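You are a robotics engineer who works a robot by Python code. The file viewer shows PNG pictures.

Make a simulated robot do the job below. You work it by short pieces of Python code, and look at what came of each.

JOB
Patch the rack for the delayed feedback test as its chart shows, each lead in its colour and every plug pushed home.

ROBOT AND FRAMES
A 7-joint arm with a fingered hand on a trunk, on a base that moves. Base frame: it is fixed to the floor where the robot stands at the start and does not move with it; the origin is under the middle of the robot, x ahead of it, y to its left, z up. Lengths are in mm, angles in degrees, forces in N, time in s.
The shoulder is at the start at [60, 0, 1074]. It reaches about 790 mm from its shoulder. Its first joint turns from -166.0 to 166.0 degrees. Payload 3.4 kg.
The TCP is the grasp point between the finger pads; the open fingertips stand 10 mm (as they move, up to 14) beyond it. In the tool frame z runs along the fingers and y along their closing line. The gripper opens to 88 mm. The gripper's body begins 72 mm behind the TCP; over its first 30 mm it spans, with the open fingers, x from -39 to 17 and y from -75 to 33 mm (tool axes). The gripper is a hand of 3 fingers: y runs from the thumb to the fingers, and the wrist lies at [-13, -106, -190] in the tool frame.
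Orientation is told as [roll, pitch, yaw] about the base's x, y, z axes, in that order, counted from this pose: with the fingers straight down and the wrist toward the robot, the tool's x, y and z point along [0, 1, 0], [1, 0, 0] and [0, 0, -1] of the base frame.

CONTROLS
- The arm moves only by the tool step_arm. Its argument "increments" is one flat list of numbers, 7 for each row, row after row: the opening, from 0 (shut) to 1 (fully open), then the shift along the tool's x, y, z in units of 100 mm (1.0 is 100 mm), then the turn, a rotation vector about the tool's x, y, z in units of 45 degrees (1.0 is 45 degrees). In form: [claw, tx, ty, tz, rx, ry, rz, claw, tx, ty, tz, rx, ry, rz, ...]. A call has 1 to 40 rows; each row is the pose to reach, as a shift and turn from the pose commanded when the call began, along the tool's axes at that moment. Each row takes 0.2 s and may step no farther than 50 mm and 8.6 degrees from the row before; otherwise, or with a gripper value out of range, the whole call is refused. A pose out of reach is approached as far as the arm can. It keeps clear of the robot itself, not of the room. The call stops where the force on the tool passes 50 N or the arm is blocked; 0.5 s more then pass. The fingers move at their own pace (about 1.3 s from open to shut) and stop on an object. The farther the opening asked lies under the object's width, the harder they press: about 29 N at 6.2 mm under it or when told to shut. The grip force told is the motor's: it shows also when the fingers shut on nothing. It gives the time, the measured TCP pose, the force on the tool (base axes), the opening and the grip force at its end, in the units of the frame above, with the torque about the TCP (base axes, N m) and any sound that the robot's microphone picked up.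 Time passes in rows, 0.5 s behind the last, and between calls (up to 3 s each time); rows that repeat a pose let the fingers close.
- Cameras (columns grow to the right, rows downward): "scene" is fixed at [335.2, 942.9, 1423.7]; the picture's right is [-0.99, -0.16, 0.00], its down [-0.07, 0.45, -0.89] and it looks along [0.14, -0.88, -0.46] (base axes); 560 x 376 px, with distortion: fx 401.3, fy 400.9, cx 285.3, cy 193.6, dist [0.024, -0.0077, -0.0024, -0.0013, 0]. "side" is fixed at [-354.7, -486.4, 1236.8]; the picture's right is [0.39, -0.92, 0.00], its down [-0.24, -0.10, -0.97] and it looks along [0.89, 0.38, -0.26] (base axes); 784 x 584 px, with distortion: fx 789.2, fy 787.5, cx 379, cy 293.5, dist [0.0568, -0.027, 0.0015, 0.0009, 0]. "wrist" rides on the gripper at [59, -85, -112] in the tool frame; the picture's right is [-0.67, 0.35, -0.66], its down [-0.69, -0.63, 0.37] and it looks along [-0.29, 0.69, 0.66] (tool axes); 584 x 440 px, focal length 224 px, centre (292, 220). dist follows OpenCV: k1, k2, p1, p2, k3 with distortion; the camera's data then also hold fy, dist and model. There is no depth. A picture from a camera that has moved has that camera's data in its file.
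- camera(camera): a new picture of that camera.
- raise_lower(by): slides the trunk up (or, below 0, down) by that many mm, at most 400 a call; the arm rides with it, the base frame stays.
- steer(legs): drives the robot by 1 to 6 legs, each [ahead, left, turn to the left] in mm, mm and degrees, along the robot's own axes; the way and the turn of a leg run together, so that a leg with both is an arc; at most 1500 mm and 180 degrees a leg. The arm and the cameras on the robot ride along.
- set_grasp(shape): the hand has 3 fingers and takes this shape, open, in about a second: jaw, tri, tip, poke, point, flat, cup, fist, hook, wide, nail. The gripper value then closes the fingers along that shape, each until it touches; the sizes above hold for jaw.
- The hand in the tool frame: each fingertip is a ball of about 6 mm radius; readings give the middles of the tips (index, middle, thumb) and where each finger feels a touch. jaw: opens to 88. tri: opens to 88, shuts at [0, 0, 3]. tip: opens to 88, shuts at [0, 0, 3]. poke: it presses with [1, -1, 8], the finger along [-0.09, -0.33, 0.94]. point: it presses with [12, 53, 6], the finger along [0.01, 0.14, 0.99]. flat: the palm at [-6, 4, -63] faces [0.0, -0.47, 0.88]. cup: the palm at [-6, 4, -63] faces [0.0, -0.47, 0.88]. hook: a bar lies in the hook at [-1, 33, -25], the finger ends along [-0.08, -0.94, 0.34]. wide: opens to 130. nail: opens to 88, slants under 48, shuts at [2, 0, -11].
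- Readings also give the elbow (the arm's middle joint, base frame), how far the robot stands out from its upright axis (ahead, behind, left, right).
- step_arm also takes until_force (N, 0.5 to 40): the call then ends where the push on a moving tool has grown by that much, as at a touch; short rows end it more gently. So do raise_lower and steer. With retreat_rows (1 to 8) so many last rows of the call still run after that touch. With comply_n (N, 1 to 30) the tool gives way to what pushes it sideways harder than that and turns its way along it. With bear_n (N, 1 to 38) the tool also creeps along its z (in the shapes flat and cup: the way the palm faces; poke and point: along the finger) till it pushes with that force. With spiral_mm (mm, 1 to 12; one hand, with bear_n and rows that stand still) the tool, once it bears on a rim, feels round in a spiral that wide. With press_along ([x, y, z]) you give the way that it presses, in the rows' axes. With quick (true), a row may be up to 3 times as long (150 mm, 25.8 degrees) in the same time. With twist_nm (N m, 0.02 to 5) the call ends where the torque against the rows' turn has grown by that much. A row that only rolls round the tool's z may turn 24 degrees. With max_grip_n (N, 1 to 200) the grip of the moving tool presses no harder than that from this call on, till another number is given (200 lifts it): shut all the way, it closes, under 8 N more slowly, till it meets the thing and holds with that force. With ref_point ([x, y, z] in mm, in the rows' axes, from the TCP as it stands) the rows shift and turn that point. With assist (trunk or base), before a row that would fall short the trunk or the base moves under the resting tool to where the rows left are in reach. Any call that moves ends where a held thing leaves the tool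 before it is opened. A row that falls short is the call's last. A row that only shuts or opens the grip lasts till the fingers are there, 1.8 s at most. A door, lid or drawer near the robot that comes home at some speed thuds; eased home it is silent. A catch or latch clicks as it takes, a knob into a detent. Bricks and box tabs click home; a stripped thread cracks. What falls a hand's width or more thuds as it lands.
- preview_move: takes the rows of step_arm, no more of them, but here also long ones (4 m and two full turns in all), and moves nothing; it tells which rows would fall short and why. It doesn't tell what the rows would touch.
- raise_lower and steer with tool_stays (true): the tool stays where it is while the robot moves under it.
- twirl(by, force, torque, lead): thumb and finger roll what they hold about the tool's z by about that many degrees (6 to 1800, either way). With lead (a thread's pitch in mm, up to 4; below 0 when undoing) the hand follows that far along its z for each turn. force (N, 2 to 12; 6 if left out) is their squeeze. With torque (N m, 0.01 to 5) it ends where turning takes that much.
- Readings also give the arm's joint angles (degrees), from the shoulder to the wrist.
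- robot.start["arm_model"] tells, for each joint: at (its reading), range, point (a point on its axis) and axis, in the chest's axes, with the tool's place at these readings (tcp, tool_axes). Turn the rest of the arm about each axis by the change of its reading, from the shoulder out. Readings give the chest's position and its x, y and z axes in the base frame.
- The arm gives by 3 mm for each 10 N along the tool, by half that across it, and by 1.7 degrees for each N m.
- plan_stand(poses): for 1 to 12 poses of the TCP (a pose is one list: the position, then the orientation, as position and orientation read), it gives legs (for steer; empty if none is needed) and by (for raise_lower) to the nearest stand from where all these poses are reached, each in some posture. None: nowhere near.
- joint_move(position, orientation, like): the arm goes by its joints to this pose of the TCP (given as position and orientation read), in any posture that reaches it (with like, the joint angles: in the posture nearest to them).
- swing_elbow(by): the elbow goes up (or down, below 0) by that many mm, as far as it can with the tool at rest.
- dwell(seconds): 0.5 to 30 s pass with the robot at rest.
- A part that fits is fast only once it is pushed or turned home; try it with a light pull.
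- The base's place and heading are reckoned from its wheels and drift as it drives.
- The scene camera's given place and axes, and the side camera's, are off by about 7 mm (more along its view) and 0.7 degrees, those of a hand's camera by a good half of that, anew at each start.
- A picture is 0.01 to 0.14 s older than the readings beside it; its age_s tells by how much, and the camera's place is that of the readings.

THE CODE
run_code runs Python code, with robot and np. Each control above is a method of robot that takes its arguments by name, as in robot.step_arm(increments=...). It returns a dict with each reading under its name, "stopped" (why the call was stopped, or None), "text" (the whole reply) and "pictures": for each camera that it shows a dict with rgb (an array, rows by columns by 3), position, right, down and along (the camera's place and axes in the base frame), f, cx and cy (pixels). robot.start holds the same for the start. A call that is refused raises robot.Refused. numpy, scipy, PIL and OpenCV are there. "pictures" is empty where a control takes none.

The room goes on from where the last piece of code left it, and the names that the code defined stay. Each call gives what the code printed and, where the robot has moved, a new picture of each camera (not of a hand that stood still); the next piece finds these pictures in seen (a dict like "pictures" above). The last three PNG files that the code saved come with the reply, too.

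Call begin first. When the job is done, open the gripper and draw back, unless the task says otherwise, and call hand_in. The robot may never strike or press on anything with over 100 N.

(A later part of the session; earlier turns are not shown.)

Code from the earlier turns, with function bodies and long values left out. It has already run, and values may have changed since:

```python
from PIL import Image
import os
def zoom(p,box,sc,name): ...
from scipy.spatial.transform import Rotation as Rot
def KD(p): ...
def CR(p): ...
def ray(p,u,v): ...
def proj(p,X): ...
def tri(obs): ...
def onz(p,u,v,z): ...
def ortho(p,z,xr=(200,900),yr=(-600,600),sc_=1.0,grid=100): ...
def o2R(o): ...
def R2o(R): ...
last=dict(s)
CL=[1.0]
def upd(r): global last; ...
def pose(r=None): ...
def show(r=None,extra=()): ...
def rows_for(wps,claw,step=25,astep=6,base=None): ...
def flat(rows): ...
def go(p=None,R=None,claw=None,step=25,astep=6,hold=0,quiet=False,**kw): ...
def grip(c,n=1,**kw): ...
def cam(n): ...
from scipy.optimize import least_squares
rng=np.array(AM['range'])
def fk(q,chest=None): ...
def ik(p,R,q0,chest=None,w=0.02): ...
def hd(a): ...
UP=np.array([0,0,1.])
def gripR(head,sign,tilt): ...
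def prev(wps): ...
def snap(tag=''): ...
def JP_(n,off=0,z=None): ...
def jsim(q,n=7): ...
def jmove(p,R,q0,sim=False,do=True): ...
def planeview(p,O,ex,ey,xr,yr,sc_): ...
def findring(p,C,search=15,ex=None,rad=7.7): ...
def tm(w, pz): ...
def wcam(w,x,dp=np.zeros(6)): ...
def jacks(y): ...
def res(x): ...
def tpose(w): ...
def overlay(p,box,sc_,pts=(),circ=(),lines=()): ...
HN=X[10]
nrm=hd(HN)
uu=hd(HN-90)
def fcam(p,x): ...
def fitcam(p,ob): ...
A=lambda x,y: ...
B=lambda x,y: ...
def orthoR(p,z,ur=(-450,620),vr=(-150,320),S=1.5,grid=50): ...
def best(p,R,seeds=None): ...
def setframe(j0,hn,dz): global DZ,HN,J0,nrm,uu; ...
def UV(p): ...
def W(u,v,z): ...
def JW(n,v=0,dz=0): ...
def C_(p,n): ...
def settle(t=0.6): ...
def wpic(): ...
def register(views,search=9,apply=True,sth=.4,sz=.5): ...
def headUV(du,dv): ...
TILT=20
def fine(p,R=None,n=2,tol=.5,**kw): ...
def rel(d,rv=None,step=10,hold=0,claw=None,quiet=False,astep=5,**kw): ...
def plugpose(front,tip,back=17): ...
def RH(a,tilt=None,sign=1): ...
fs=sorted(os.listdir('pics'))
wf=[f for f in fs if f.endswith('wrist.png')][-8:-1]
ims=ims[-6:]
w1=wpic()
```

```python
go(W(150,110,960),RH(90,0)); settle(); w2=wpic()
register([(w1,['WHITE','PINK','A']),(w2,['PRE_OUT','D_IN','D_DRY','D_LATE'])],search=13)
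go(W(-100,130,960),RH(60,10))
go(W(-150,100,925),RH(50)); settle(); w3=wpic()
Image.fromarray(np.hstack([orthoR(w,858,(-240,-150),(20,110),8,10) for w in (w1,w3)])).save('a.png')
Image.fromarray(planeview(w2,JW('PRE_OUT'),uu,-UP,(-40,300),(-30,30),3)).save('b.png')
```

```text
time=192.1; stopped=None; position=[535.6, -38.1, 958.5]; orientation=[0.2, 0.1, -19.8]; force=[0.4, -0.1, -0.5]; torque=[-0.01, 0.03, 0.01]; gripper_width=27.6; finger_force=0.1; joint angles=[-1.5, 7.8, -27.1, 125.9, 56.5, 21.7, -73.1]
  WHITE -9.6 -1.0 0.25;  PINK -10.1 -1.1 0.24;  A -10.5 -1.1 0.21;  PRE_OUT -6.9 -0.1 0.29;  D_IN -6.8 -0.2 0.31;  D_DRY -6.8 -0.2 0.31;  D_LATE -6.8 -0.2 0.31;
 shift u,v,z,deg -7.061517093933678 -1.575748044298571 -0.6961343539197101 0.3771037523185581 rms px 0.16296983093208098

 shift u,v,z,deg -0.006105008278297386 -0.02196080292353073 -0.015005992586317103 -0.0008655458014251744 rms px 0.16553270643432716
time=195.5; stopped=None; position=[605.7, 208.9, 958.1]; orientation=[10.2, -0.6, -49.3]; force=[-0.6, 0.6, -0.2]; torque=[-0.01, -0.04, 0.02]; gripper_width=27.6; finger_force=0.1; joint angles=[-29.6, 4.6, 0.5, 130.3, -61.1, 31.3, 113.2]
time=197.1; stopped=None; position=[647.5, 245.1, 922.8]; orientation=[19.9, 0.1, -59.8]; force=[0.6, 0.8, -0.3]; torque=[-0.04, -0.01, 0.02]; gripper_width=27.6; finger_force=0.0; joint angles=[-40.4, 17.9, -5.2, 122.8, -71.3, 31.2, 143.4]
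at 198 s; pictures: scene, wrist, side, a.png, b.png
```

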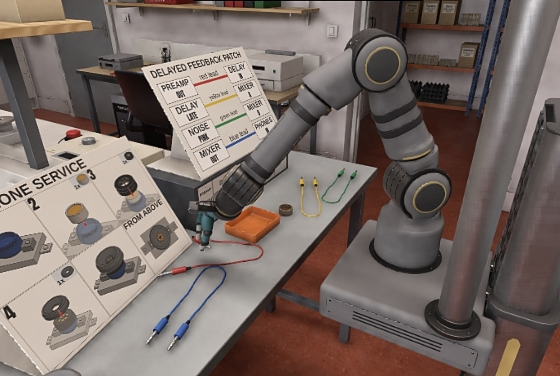

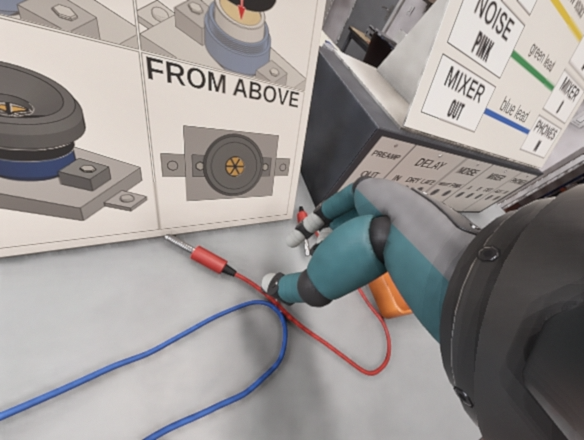

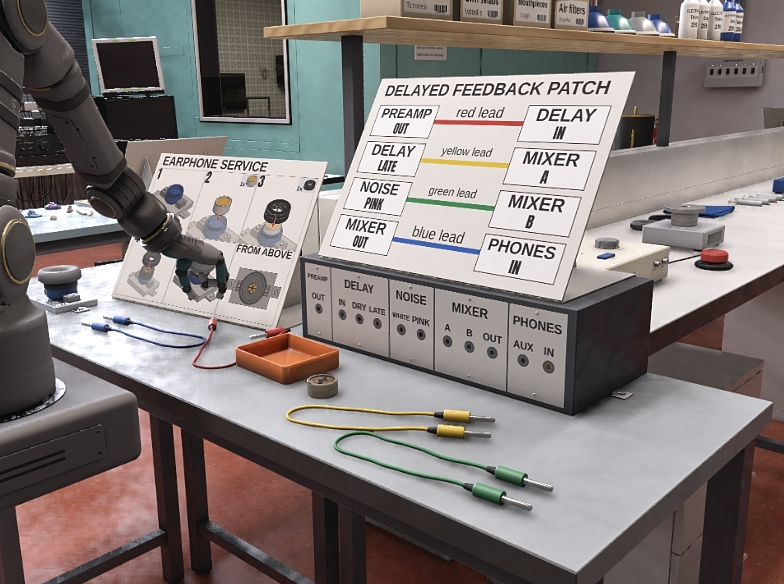

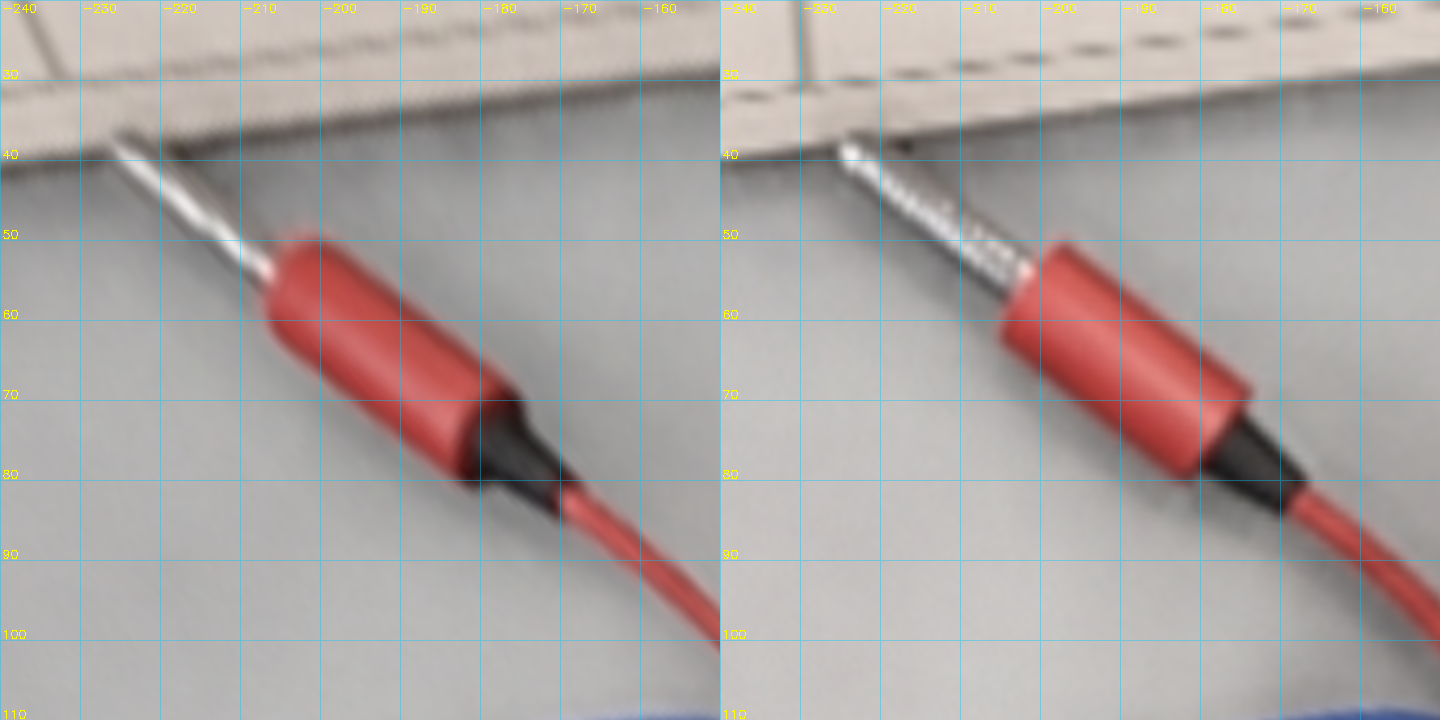

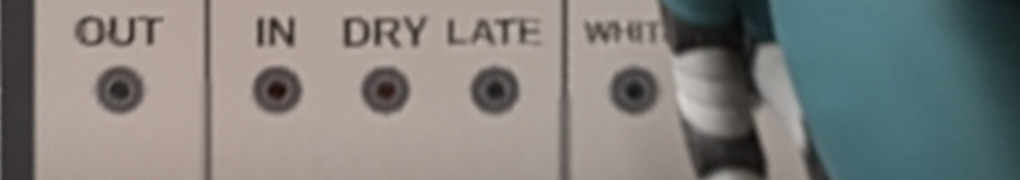

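```python
g,hp=plugpose((-177.7,74.5),(-201.3,56),back=-13); Rg=gripR(hp,1,TILT); G=W(*g,860); print(g,hp-HN)
CPT=np.array([0.7,-0.7,2.7])
def preins(n,gap=10): 
    R=RH(0); return JW(n,46+gap)-R@CPT,R
prev([(G+UP*12,Rg),(G,Rg),(W(-150,100,920),RH(40)),(W(-40,90,920),RH(0)),preins('PRE_OUT'),preins('PRE_OUT',-32)])
best(*preins('PRE_OUT'),seeds=([-30,30,-30,90,0,45,120],[-60,70,-80,100,50,45,90]))
go(G+UP*40,Rg,step=15,claw=0.31)
go(G+UP*12,Rg,step=10,hold=2); print(UV(pose()[0]),g); w3=wpic()
Image.fromarray(orthoR(w3,858,(-240,-150),(20,110),8,10)).save('a.png')
```

```text
[-187.93   66.48] 51.907162723804674
every row is in reach
fingertips at the last pose, as now bent (base frame): [[673.0, 56.0, 904.0], [659.0, 85.0, 943.0], [686.0, 95.0, 906.0]]
0.0 [-57.  38. -43. 108. -24.  42. 136.] elbow [-104.  385. 1269.] wrist [-105.  134. 1081.]
0.0 [-79.  74. -80. 108.  42.  48.  89.] elbow [-205.  423. 1147.] wrist [-105.  134. 1081.]
time=198.9; stopped=None; position=[694.7, 271.9, 899.2]; orientation=[19.8, -0.1, -57.7]; force=[0.0, -1.2, -0.4]; torque=[0.0, 0.0, 0.01]; gripper_width=27.1; finger_force=0.0; joint angles=[-40.6, 29.5, -4.2, 110.6, -70.4, 30.9, 142.0]
time=200.0; stopped=None; position=[693.3, 268.5, 873.6]; orientation=[20.1, 0.2, -57.6]; force=[-0.7, 0.4, 0.0]; torque=[-0.01, 0.0, 0.01]; gripper_width=27.1; finger_force=0.1; joint angles=[-42.2, 33.4, -6.5, 110.9, -75.8, 28.0, 149.4]
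[-186.22   66.16  874.53] [-187.93   66.48]
at 200 s; pictures: scene, wrist, side, a.png
```

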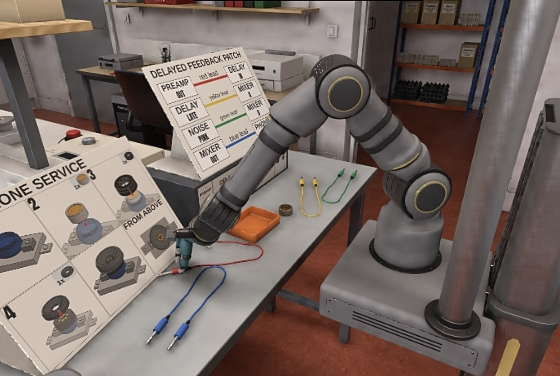

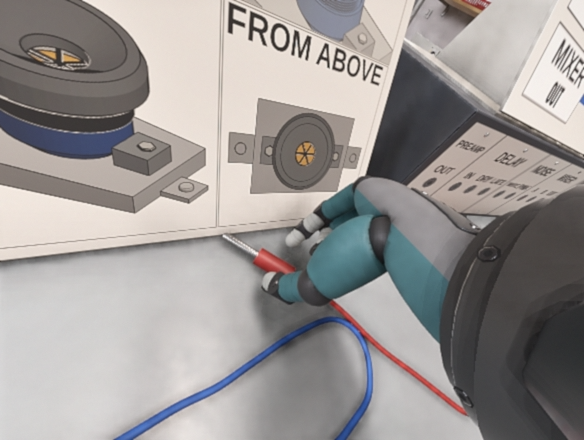

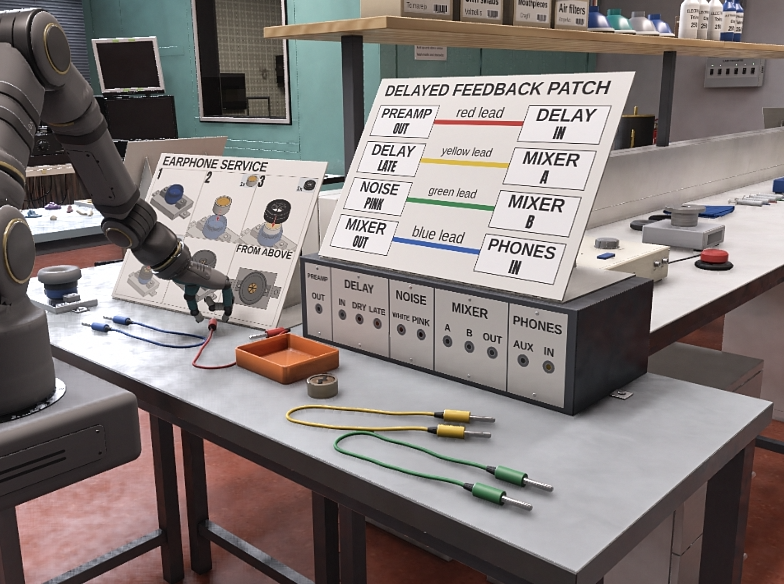

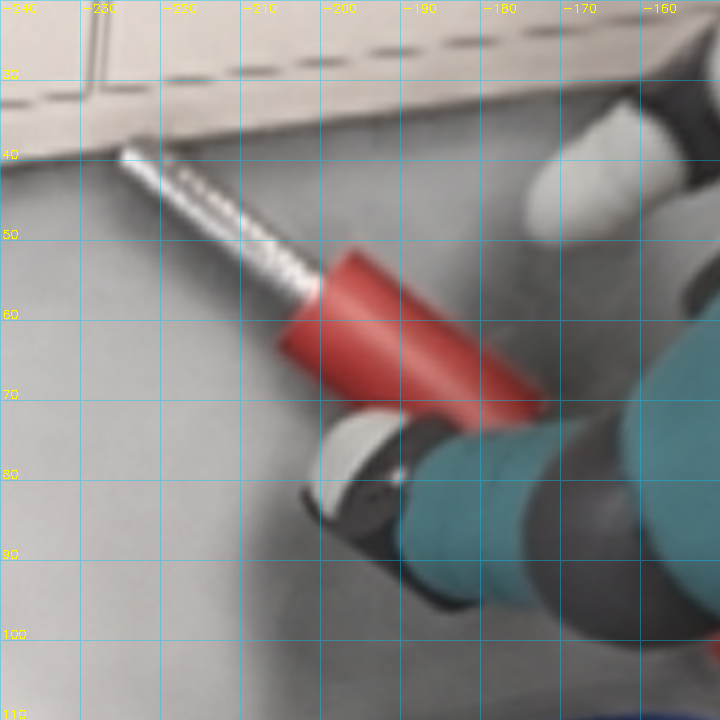

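```python
go(W(-170,100,930),Rg,step=15)
p,R=pose()
for q0 in ([-70,45,-45,115,0,30,100],[-90,60,-70,115,40,35,50]):
    q,e=ik(p,R,np.array(q0,float)); print(q,e,UV(fk(q)[2][3]))
jsim(q)
```

```text
time=201.5; stopped=None; position=[654.1, 264.3, 927.4]; orientation=[20.2, 0.2, -57.6]; force=[0.3, -0.2, -0.1]; torque=[-0.02, -0.03, 0.01]; gripper_width=27.1; finger_force=0.0; joint angles=[-41.8, 18.6, -4.5, 120.8, -69.6, 31.5, 141.4]
[-93.2   34.67 -62.42 121.21 -10.69  15.43  97.17] 0.009293937806929746 [-126.58  481.34 1285.53]
[-102.05   50.48  -75.9   121.2    45.06   20.11   50.41] 0.0056313839510465594 [-172.58  513.14 1239.64]
  tcp [655.52 264.08 927.45] cam [ 624.62  344.29 1053.39] wrist [ 534.09  311.24 1101.87] elbow [ 315.18  246.67 1315.37]
  tcp [621.14 252.95 881.37] cam [ 617.74  334.59 1010.11] wrist [ 536.16  306.01 1074.64] elbow [ 327.19  269.67 1304.17]
  tcp [596.8  244.95 854.21] cam [611.32 326.22 982.41] wrist [ 536.7   300.5  1055.93] elbow [ 331.87  296.72 1291.95]
  tcp [588.45 239.93 844.38] cam [609.46 320.36 972.21] wrist [ 537.04  296.   1048.35] elbow [ 328.37  325.89 1279.08]
  tcp [597.82 239.29 851.74] cam [613.09 319.5  980.52] wrist [ 537.52  294.8  1053.42] elbow [ 316.36  355.12 1265.83]
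  tcp [622.19 246.08 878.39] cam [ 619.55  326.76 1007.75] wrist [ 536.9   299.43 1071.43] elbow [ 295.94  382.36 1252.36]
  tcp [654.1 264.3 927.4] cam [ 622.9   344.65 1053.18] wrist [ 532.25  311.7  1101.45] elbow [ 267.66  405.64 1238.7 ]
at 201 s; pictures: scene, wrist, side
```

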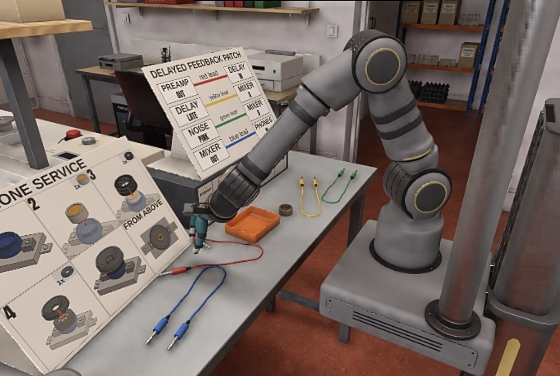

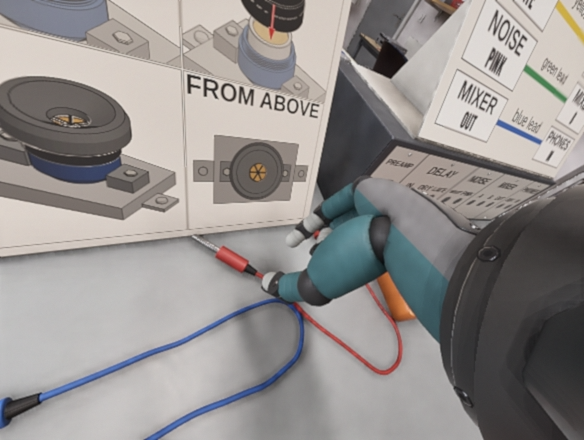

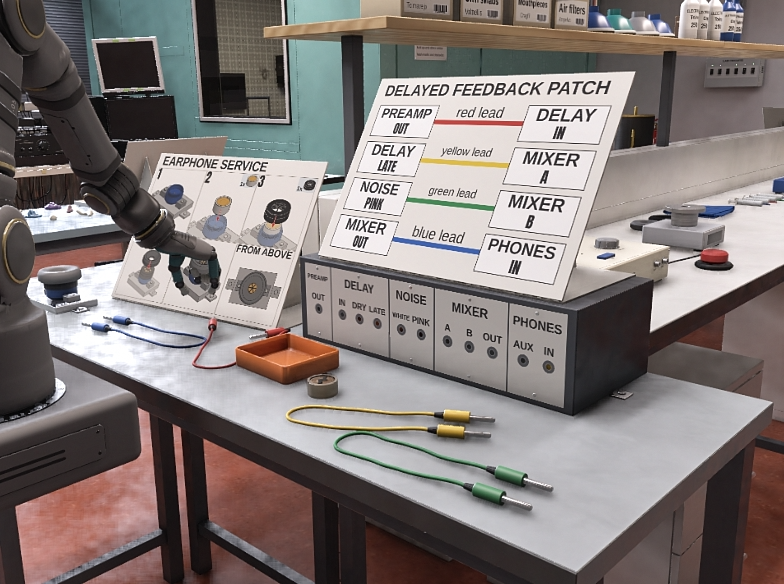

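```python
go(W(-170,110,980),Rg,step=15)
r=upd(robot.swing_elbow(by=-40)); show(r); print(UV(r['elbow']))
```

```text
time=202.7; stopped=None; position=[647.6, 268.9, 980.2]; orientation=[19.9, -0.3, -57.6]; force=[0.0, -0.2, 0.4]; torque=[0.05, 0.0, 0.0]; gripper_width=27.1; finger_force=0.1; joint angles=[-40.7, 10.3, -1.9, 120.3, -59.5, 37.3, 128.8]
time=204.7; stopped=None; position=[647.2, 269.2, 980.0]; orientation=[19.9, -0.4, -57.8]; force=[0.1, -0.6, 1.2]; torque=[0.02, 0.01, 0.0]; gripper_width=27.1; finger_force=0.1; joint angles=[28.1, 33.4, 77.4, 119.9, -86.7, 63.2, 138.7]
[  78.54  357.93 1296.63]
at 205 s; pictures: scene, wrist, side
```

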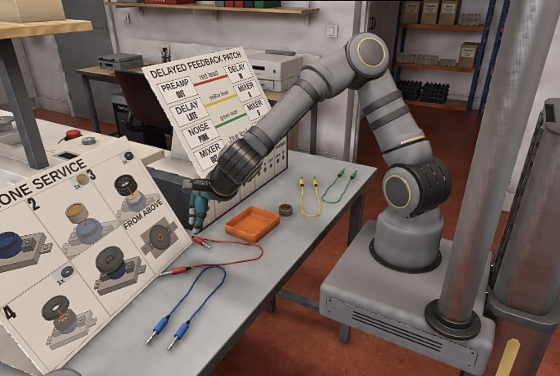

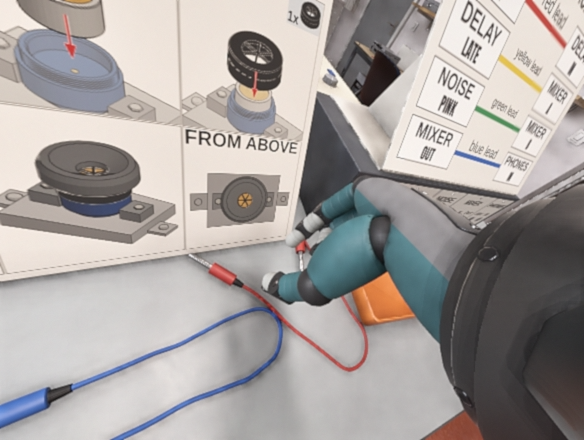

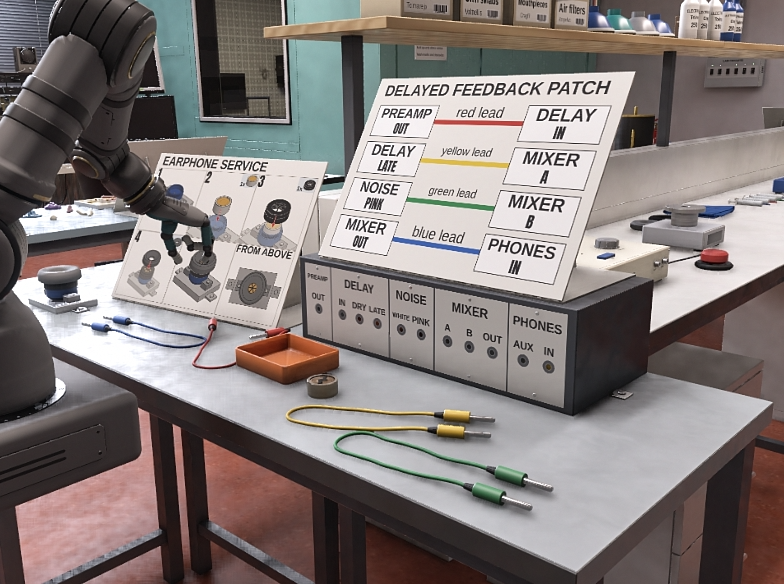

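```python
def swivel(q):
    pts=fk(q)[2]; S,E,Wr=pts[1],pts[3],pts[5]; a=(Wr-S)/np.linalg.norm(Wr-S)
    up=UP-a*(a@UP); up/=np.linalg.norm(up); lf=np.cross(up,a); e=E-S
    return np.degrees(np.arctan2(e@lf,e@up))
def iks(p,R,q0,sw):
    def f(q):
        pp,RR,_=fk(q); return np.r_[pp-p,200*Rot.from_matrix(RR.T@R).as_rotvec(),.5*(swivel(q)-sw),.002*(q-q0)]
    r=least_squares(f,np.clip(q0,rng[:,0]+1,rng[:,1]-1),bounds=(rng[:,0],rng[:,1])); return r.x,np.linalg.norm(r.fun[:7])
def reposture(sw,do=True,maxdev=15):
    p,R=pose(); q=np.array(last['joint angles']); pf,Rf,_=fk(q); s0=swivel(q); path=[q]
    for s_ in np.linspace(s0,sw,int(abs(sw-s0)/2)+2)[1:]:
        q,e=iks(pf,Rf,q,s_); path.append(q)
        if e>1: print('ik stops at',s_,q); break
    i=0;keys=[]
    while i<len(path)-1:
        j=i+1
        while j+1<len(path) and max(np.linalg.norm(fk(path[i]+(path[j+1]-path[i])*t)[0]-pf) for t in (.25,.5,.75))<maxdev: j+=1
        keys.append(path[j]); i=j
    for k in keys:
        print('  ',k.round(0),round(swivel(k)))
        if do:
            r=upd(robot.joint_move(position=[float(x) for x in p],orientation=[float(x) for x in R2o(R)],like=[float(x) for x in k]))
            if r['stopped']: break
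    if do: show(); print('swivel',swivel(np.array(last['joint angles'])),UV(last['elbow']))
print(swivel(np.array(last['joint angles'])))
reposture(50,do=False)
```

```text
-33.35331495780441
   [ 10.  17.  53. 120. -73.  48. 135.] -14
   [-41.  11.  -2. 120. -59.  38. 129.] 0
   [-85.  16. -50. 120. -43.  30. 118.] 12
   [-104.   29.  -73.  120.  -12.   24.   93.] 28
   [-109.   49.  -86.  120.   37.   28.   54.] 50
at 205 s; pictures: none, as the robot has not moved
```

```python
reposture(50)
go(W(-60,110,940),RH(10))
go(*preins('PRE_OUT',15),step=12); settle(); w4=wpic(); print(UV(last['elbow']))
register([(w4,['PRE_OUT','D_IN','D_DRY'])],apply=False)
```

```text
[ 10.  17.  53. 120. -73.  48. 135.] -14
   [-41.  11.  -2. 120. -59.  38. 129.] 0
   [-85.  16. -50. 120. -43.  30. 118.] 12
   [-104.   29.  -73.  120.  -12.   24.   93.] 28
   [-109.   49.  -86.  120.   37.   28.   54.] 50
time=212.3; stopped=None; position=[646.4, 269.5, 980.3]; orientation=[20.0, -0.4, -57.8]; force=[0.0, -0.1, 0.3]; torque=[0.03, -0.03, -0.03]; gripper_width=27.1; finger_force=0.1; joint angles=[-109.5, 48.2, -86.4, 120.2, 36.6, 27.9, 54.8]
swivel 49.63902840122854 [-157.7   536.03 1254.83]
time=214.2; stopped=None; position=[609.4, 163.8, 940.2]; orientation=[19.8, 0.1, -99.6]; force=[0.0, 0.6, 0.1]; torque=[-0.01, 0.02, -0.02]; gripper_width=27.1; finger_force=0.1; joint angles=[-98.1, 68.6, -86.4, 117.9, 38.9, 47.8, 85.8]
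time=216.0; stopped=None; position=[634.7, 92.5, 905.1]; orientation=[19.9, -0.2, -109.6]; force=[0.3, -0.2, 0.2]; torque=[-0.03, 0.01, -0.01]; gripper_width=27.1; finger_force=0.1; joint angles=[-79.9, 73.2, -79.9, 108.2, 41.2, 47.6, 89.3]
[-202.43  424.15 1150.63]
  PRE_OUT 1.8 3.0 0.23;  D_IN 3.2 3.0 0.19;  D_DRY 4.3 3.2 0.16;
 shift u,v,z,deg -0.434214954928268 1.1463877454917515 0.21389113981827937 -0.03899577699356115 rms px 0.03924010207718966

 shift u,v,z,deg 0.01431207745101264 0.009410841107037488 0.006975996906724201 0.00894408096118163 rms px 0.041026493417730056
at 217 s; pictures: scene, wrist, side
```

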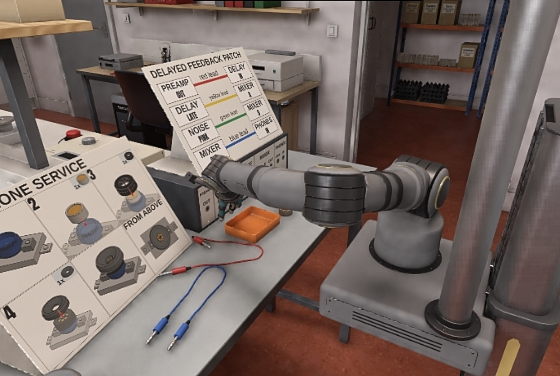

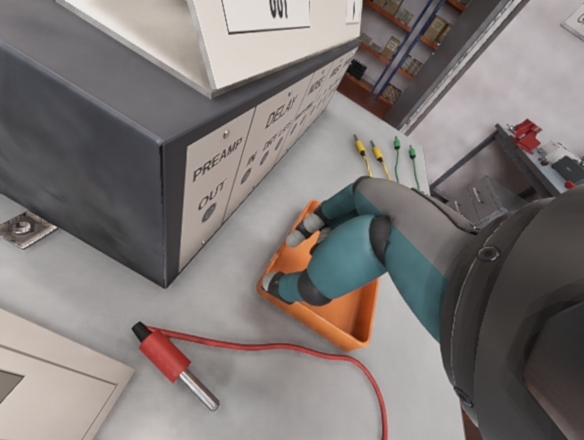

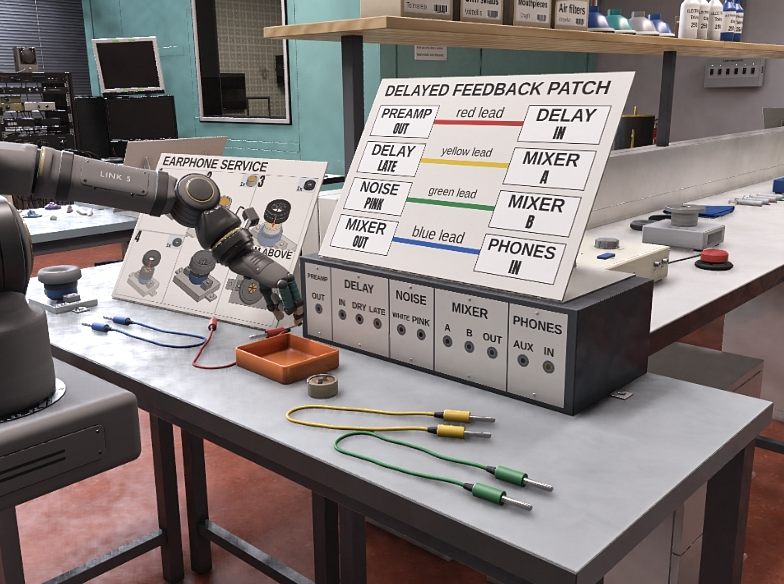

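```python
def pinch(g,hp,tilt=None,press=1.5,gn=13,op=0.31):
    Rg=gripR(hp,1,TILT if tilt is None else tilt); G=W(*g,860)
    r=go(G+UP*35,Rg,step=15,claw=op,quiet=True)
    if r['stopped']: return False
    r=go(G+UP*10,Rg,step=8,hold=2,quiet=True)
    if r['stopped']: return False
    e=G-pose()[0]; e[2]=-15; r=rel(e*[1.5,1.5,1],step=1.2,until_force=2.0,quiet=True); print('touch',r.get('touch'),'aim',g)
    z=UV(pose()[0])[2]
    if not r['stopped'] or z>863: print('unexpected height',z); return False
    r=rel(-UP*press,step=1,hold=2,quiet=True); print('pressed',r.get('mean force'),r.get('touch'),UV(pose()[0]))
    r=grip(0.0,2,max_grip_n=6); r=grip(0.0,2,max_grip_n=gn); show(r,['fingertips','touch']); print(UV(pose()[0]))
    return 7<r['gripper_width']<16
go(W(-40,105,935),RH(0),step=15); go(W(-170,100,930),Rg)
g,hp=plugpose((-177.3,75),(-200.7,56.6),back=-13)
ok=pinch(g,hp); print(ok)
wa=wpic()
if ok:
    r=rel(UP*12-hd(hp)*8,step=4,hold=1); show(r,['fingertips','touch'])
wb=wpic()
def gridcrop(w,box=(220,205,310,295),S=6):
    im=overlay(w,box,S); im[::10*S,::3]=(0,255,0); im[::3,::10*S]=(0,255,0); return im
Image.fromarray(np.hstack([gridcrop(w) for w in (wa,wb)])).save('a.png')
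```

```text
time=218.0; stopped=None; position=[607.9, 142.8, 935.2]; orientation=[20.1, -0.1, -109.6]; force=[-0.2, 0.5, -0.4]; torque=[0.01, -0.05, -0.02]; gripper_width=27.1; finger_force=0.1; joint angles=[-92.6, 71.5, -85.6, 113.7, 37.9, 53.6, 93.4]
time=220.4; stopped=None; position=[656.3, 265.4, 929.4]; orientation=[20.1, 0.1, -57.8]; force=[0.0, -0.1, 0.3]; torque=[0.01, 0.01, 0.01]; gripper_width=27.1; finger_force=0.0; joint angles=[-100.7, 48.9, -74.4, 120.3, 39.4, 19.4, 55.1]
time=225.5; stopped=stopped in row 10: the force on the tool changed by as much as was asked; the commanded pose now lies on the row's line, as far along as the tool got; position=[691.3, 270.1, 860.7]; orientation=[20.1, 0.0, -57.7]; force=[-0.5, -0.2, 1.2]; torque=[0.0, 0.0, -0.01]; gripper_width=27.4; finger_force=0.0; joint angles=[-86.4, 57.6, -59.6, 110.4, 44.2, 13.7, 56.1]
   uvz [-187.06   68.58  861.63]
touch [[-5.5, 19.2, 9.9], None, None] aim [-187.52   66.96]
pressed [-0.44, -0.12, 2.88] [[-4.0, 19.5, 9.1], None, [-4.1, -22.4, 9.3]] [-187.06   68.58  861.53]
time=228.2; stopped=None; position=[692.8, 271.1, 859.4]; orientation=[20.1, 0.2, -57.7]; force=[-0.6, 1.1, 2.4]; torque=[0.05, 0.06, 0.03]; gripper_width=11.3; finger_force=12.9; joint angles=[-86.3, 57.6, -59.4, 110.4, 44.2, 13.6, 56.1]; fingertips=[[3.7, 7.3, 3.4], [-8.0, -2.8, -45.2], [-0.4, -12.4, 1.3]]; touch=[[2.5, 4.6, 3.0], None, [-0.7, -9.4, 3.2]]
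[-188.5    67.5   860.33]
True
time=229.4; stopped=None; position=[685.1, 264.9, 870.8]; orientation=[20.1, 0.1, -57.7]; force=[0.5, -1.1, -0.9]; torque=[0.02, 0.03, 0.0]; gripper_width=10.2; finger_force=6.2; joint angles=[-87.9, 55.2, -61.1, 112.9, 43.3, 13.6, 55.3]
   uvz [-180.08   72.67  871.73]
time=229.4; stopped=None; position=[685.1, 264.9, 870.8]; orientation=[20.1, 0.1, -57.7]; force=[0.5, -1.1, -0.9]; torque=[0.02, 0.03, 0.0]; gripper_width=10.2; finger_force=6.2; joint angles=[-87.9, 55.2, -61.1, 112.9, 43.3, 13.6, 55.3]; fingertips=[[1.3, 8.9, 3.3], [-7.9, -2.6, -49.2], [0.8, -12.7, 2.3]]; touch=[[0.9, 5.5, 2.1], None, [0.5, -7.7, 2.1]]
at 229 s; pictures: scene, wrist, side, a.png
```

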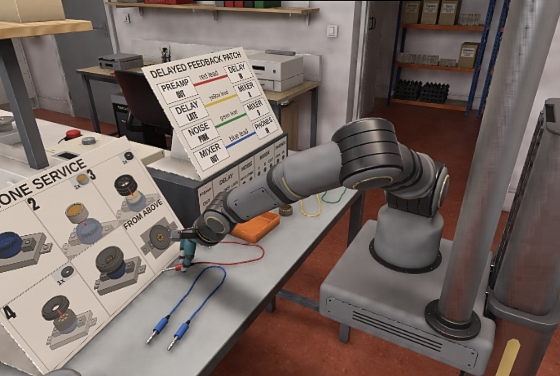

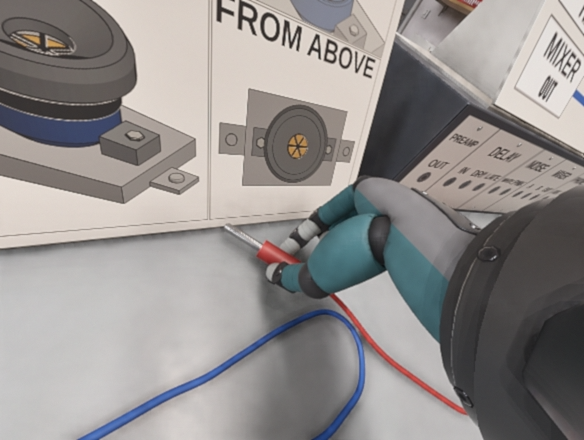

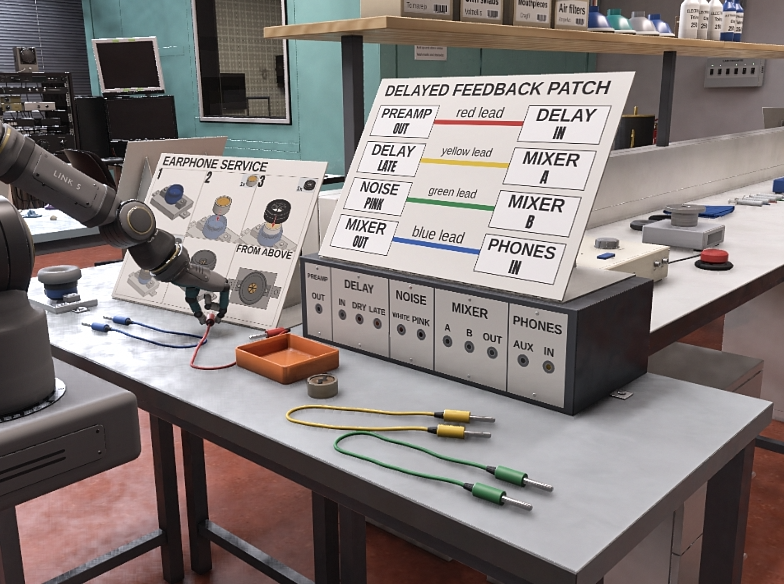

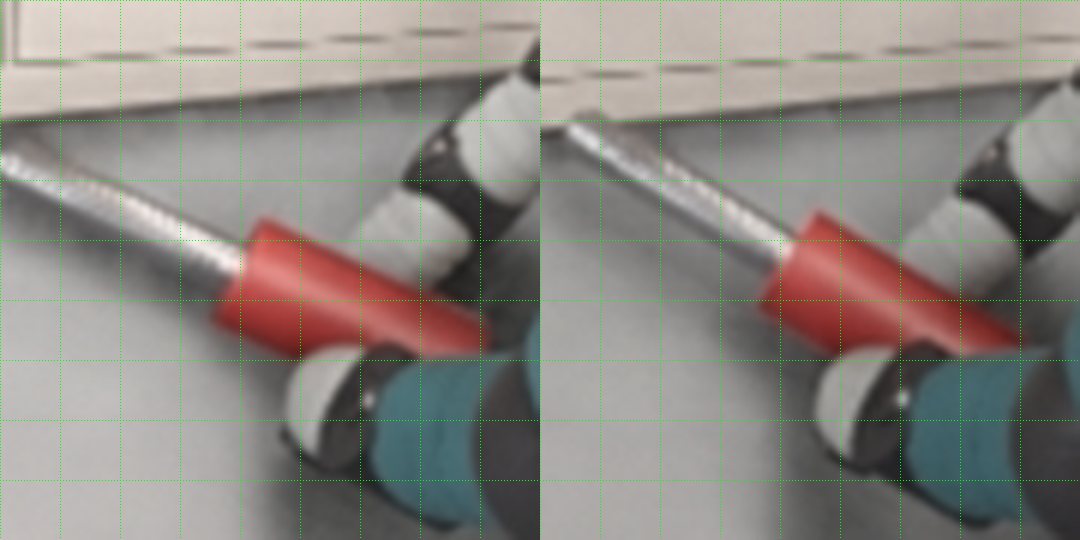

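```python
def path(wps,step=15,astep=5,hold=2,**kw):
    rows=rows_for(wps,CL[0],step,astep); rows+=[rows[-1]]*hold
    assert len(rows)<=40,len(rows)
    r=upd(robot.step_arm(increments=flat(rows),**kw)); show(r); print('   uvz',UV(pose()[0])); return r
def plugdraw(c,T,d,col=(0,255,0)):
    # outline of a plug with tip T and direction d
    L=[]
    for a,b,r_ in ((2,30,3.0),(30,60,6.75)):
        P,Q=T-d*a,T-d*b; n_=np.cross(d,P-c['position']); n_/=np.linalg.norm(n_)
        L+=[(P+n_*r_,Q+n_*r_,col),(P-n_*r_,Q-n_*r_,col)]
    for a,r_ in ((30,6.75),):
        e1=np.cross(d,UP); e1/=np.linalg.norm(e1); e2=np.cross(d,e1); pts=[T-d*a+r_*(e1*np.cos(t)+e2*np.sin(t)) for t in np.linspace(0,2*np.pi,25)]
        L+=[(pts[i],pts[i+1],col) for i in range(24)]
    return L
def ringdraw(n,r_=7.7,col=(0,255,255)):
    pts=[JW(n)+r_*(uu*np.cos(t)+UP*np.sin(t)) for t in np.linspace(0,2*np.pi,25)]
    return [(pts[i],pts[i+1],col) for i in range(24)]
V={}
def look(n,fresh=True,T=None,d=None,name='a.png'):
    if fresh:
        V['w']=wpic(); V['s']=C_(cam('side'),'side'); V['tp']=V['w']['tp']
    p,R=V['tp']
    if T is None:
        d=R@np.array([np.cos(np.radians(TILT)),0,np.sin(np.radians(TILT))]); T=p+R@CPT+d*47
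    cw=proj(V['w'],T-d*14).astype(int); cs=proj(V['s'],T-d*14).astype(int)
    V['bw']=(cw[0]-48,cw[1]-38,cw[0]+48,cw[1]+38); V['bs']=(cs[0]-24,cs[1]-19,cs[0]+24,cs[1]+19)
    top=np.hstack([overlay(V['w'],V['bw'],8),overlay(V['s'],V['bs'],16)])
    bot=np.hstack([overlay(c,b,S,circ=[(T-d*3,3,(0,255,0))],lines=plugdraw(c,T,d)+ringdraw(n)) for c,b,S in((V['w'],V['bw'],8),(V['s'],V['bs'],16))])
    Image.fromarray(np.vstack([top,bot])).save(name)
    print('drawn tip rel. jack u,v,z',UV(T)-UV(JW(n)),'yaw',np.degrees(np.arctan2(-d@uu,d@nrm)),'pitch',np.degrees(np.arcsin(d[2])))
def px(k,x,y):
    S=8 if k=='w' else 16; b=V['b'+k]; 
    if k=='s': x-=768
    y=y%608
    return (V[k],b[0]+(x+.5)/S-.5,b[1]+(y+.5)/S-.5)
CPT=np.array([0.7,-1.7,2.7])
r=path([(W(-150,100,905),RH(42)),(W(-50,90,912),RH(5)),preins('PRE_OUT',14)],step=14,astep=4.5,hold=3)
look('PRE_OUT')
```

```text
time=233.6; stopped=None; position=[634.6, 88.9, 907.5]; orientation=[20.1, -0.6, -109.8]; force=[0.6, 1.2, -1.2]; torque=[0.01, 0.01, -0.01]; gripper_width=10.0; finger_force=5.8; joint angles=[-79.9, 72.9, -79.9, 108.3, 40.4, 47.3, 89.8]
   uvz [  2.66  61.19 908.43]
drawn tip rel. jack u,v,z [ 0.44 14.63  0.98] yaw -0.015403534194869823 pitch 0.06559211696377971
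at 234 s; pictures: scene, wrist, side, a.png
```

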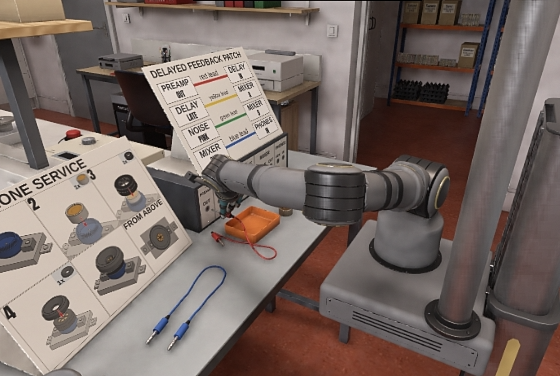

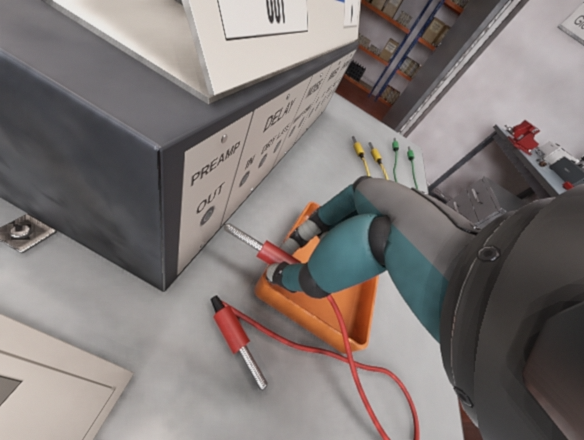

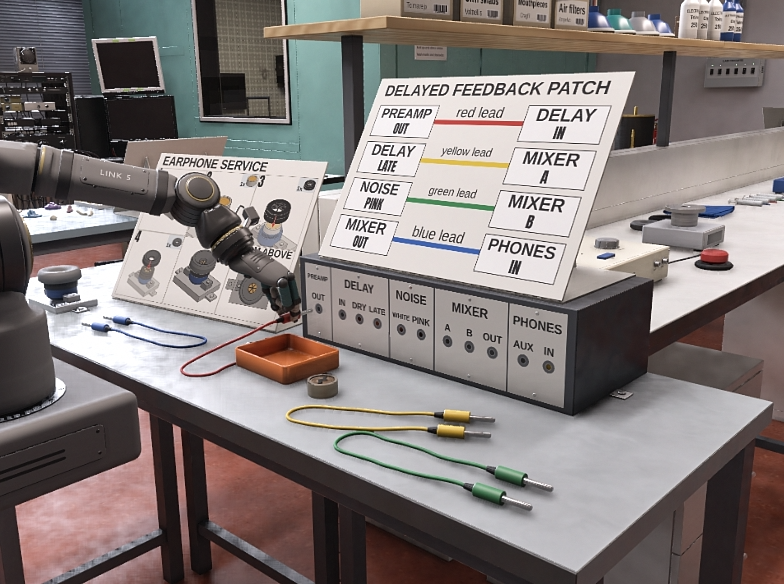

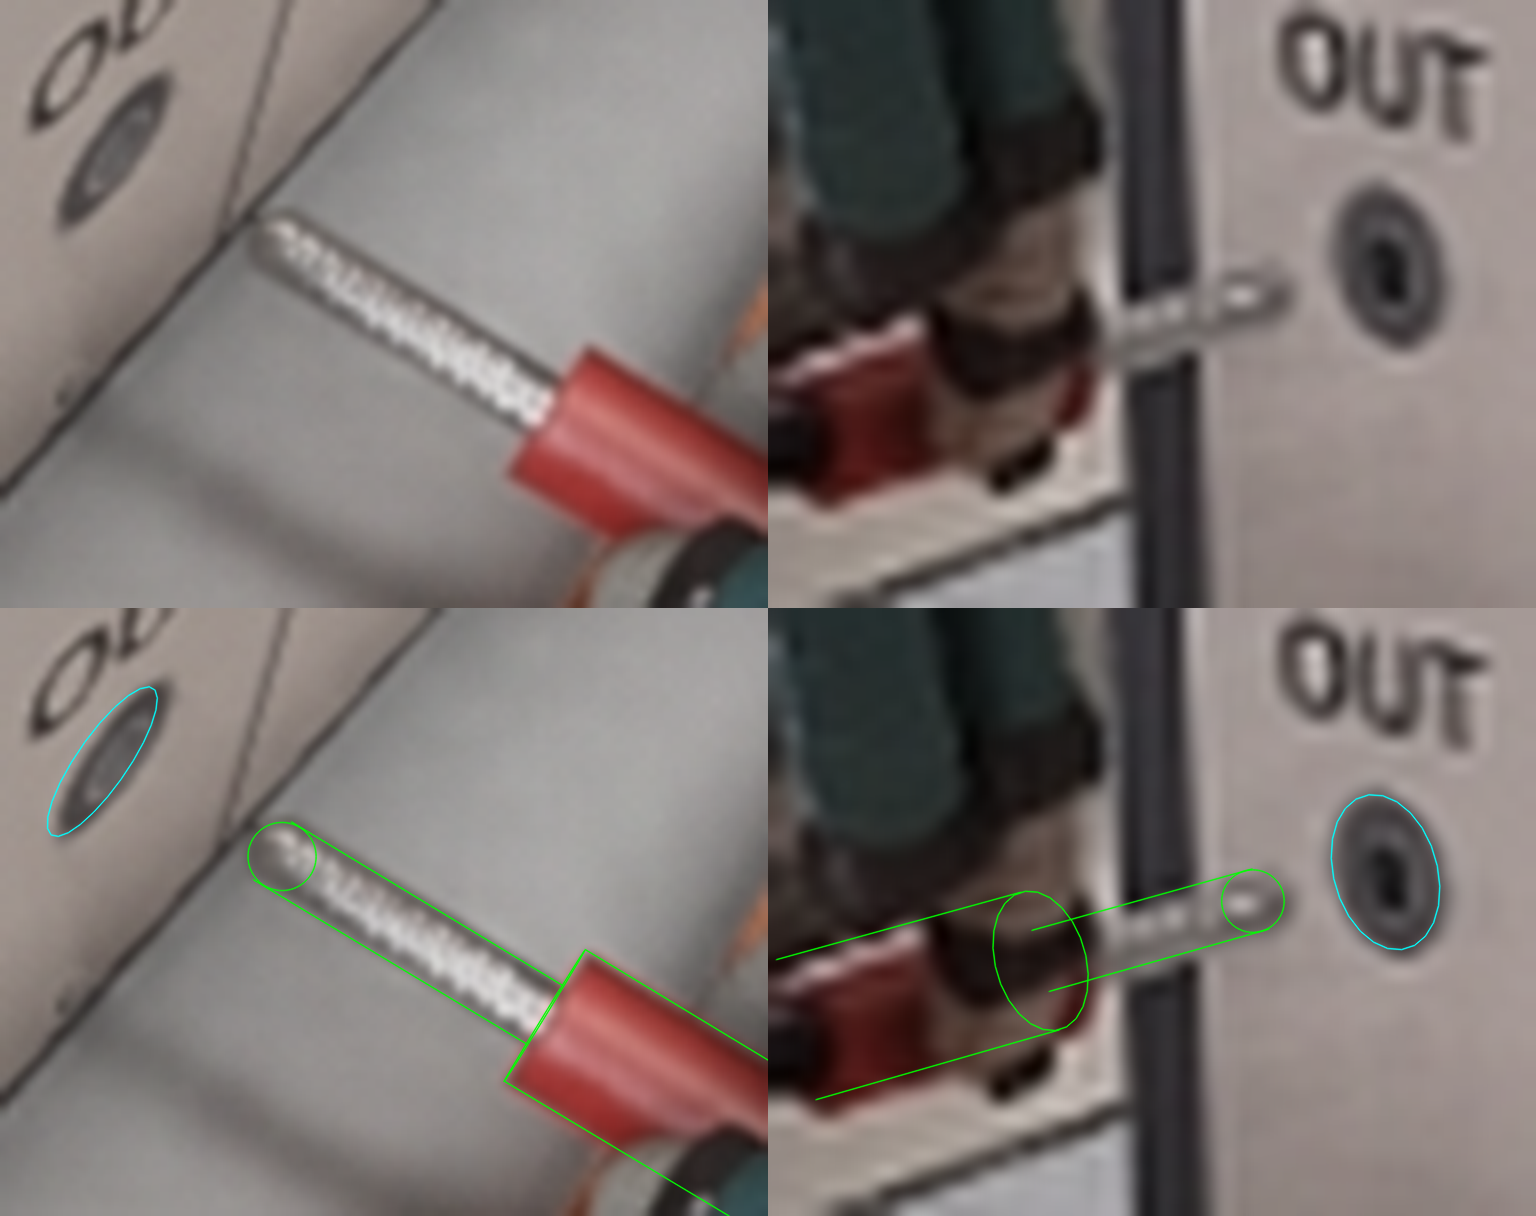

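```python
rel(-uu*.4-UP*1.0+nrm*6,step=3,quiet=True)
r=rel(nrm*30,step=2,until_force=3.0); show(r,['fingertips','touch'])
look('PRE_OUT')
```

```text
time=237.6; stopped=stopped in row 13: the force on the tool changed by as much as was asked; the commanded pose now lies on the row's line, as far along as the tool got; position=[659.1, 82.6, 906.9]; orientation=[20.1, -0.6, -109.8]; force=[-0.6, 0.9, -0.8]; torque=[0.0, -0.01, -0.02]; gripper_width=10.5; finger_force=9.2; joint angles=[-74.7, 74.1, -78.9, 101.5, 40.0, 48.9, 90.7]
   uvz [  0.38  36.   907.83]
time=237.6; stopped=stopped in row 13: the force on the tool changed by as much as was asked; the commanded pose now lies on the row's line, as far along as the tool got; position=[659.1, 82.6, 906.9]; orientation=[20.1, -0.6, -109.8]; force=[-0.6, 0.9, -0.8]; torque=[0.0, -0.01, -0.02]; gripper_width=10.5; finger_force=9.2; joint angles=[-74.7, 74.1, -78.9, 101.5, 40.0, 48.9, 90.7]; fingertips=[[0.9, 10.4, 3.1], [-7.9, -2.6, -49.2], [-0.5, -11.8, 2.3]]; touch=[[0.4, 5.7, 2.7], None, [-0.2, -8.3, 1.7]]
drawn tip rel. jack u,v,z [ -0.52 -11.49  -0.17] yaw -0.14388526942134675 pitch 0.12798818780773227
at 238 s; pictures: scene, wrist, side, a.png
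```

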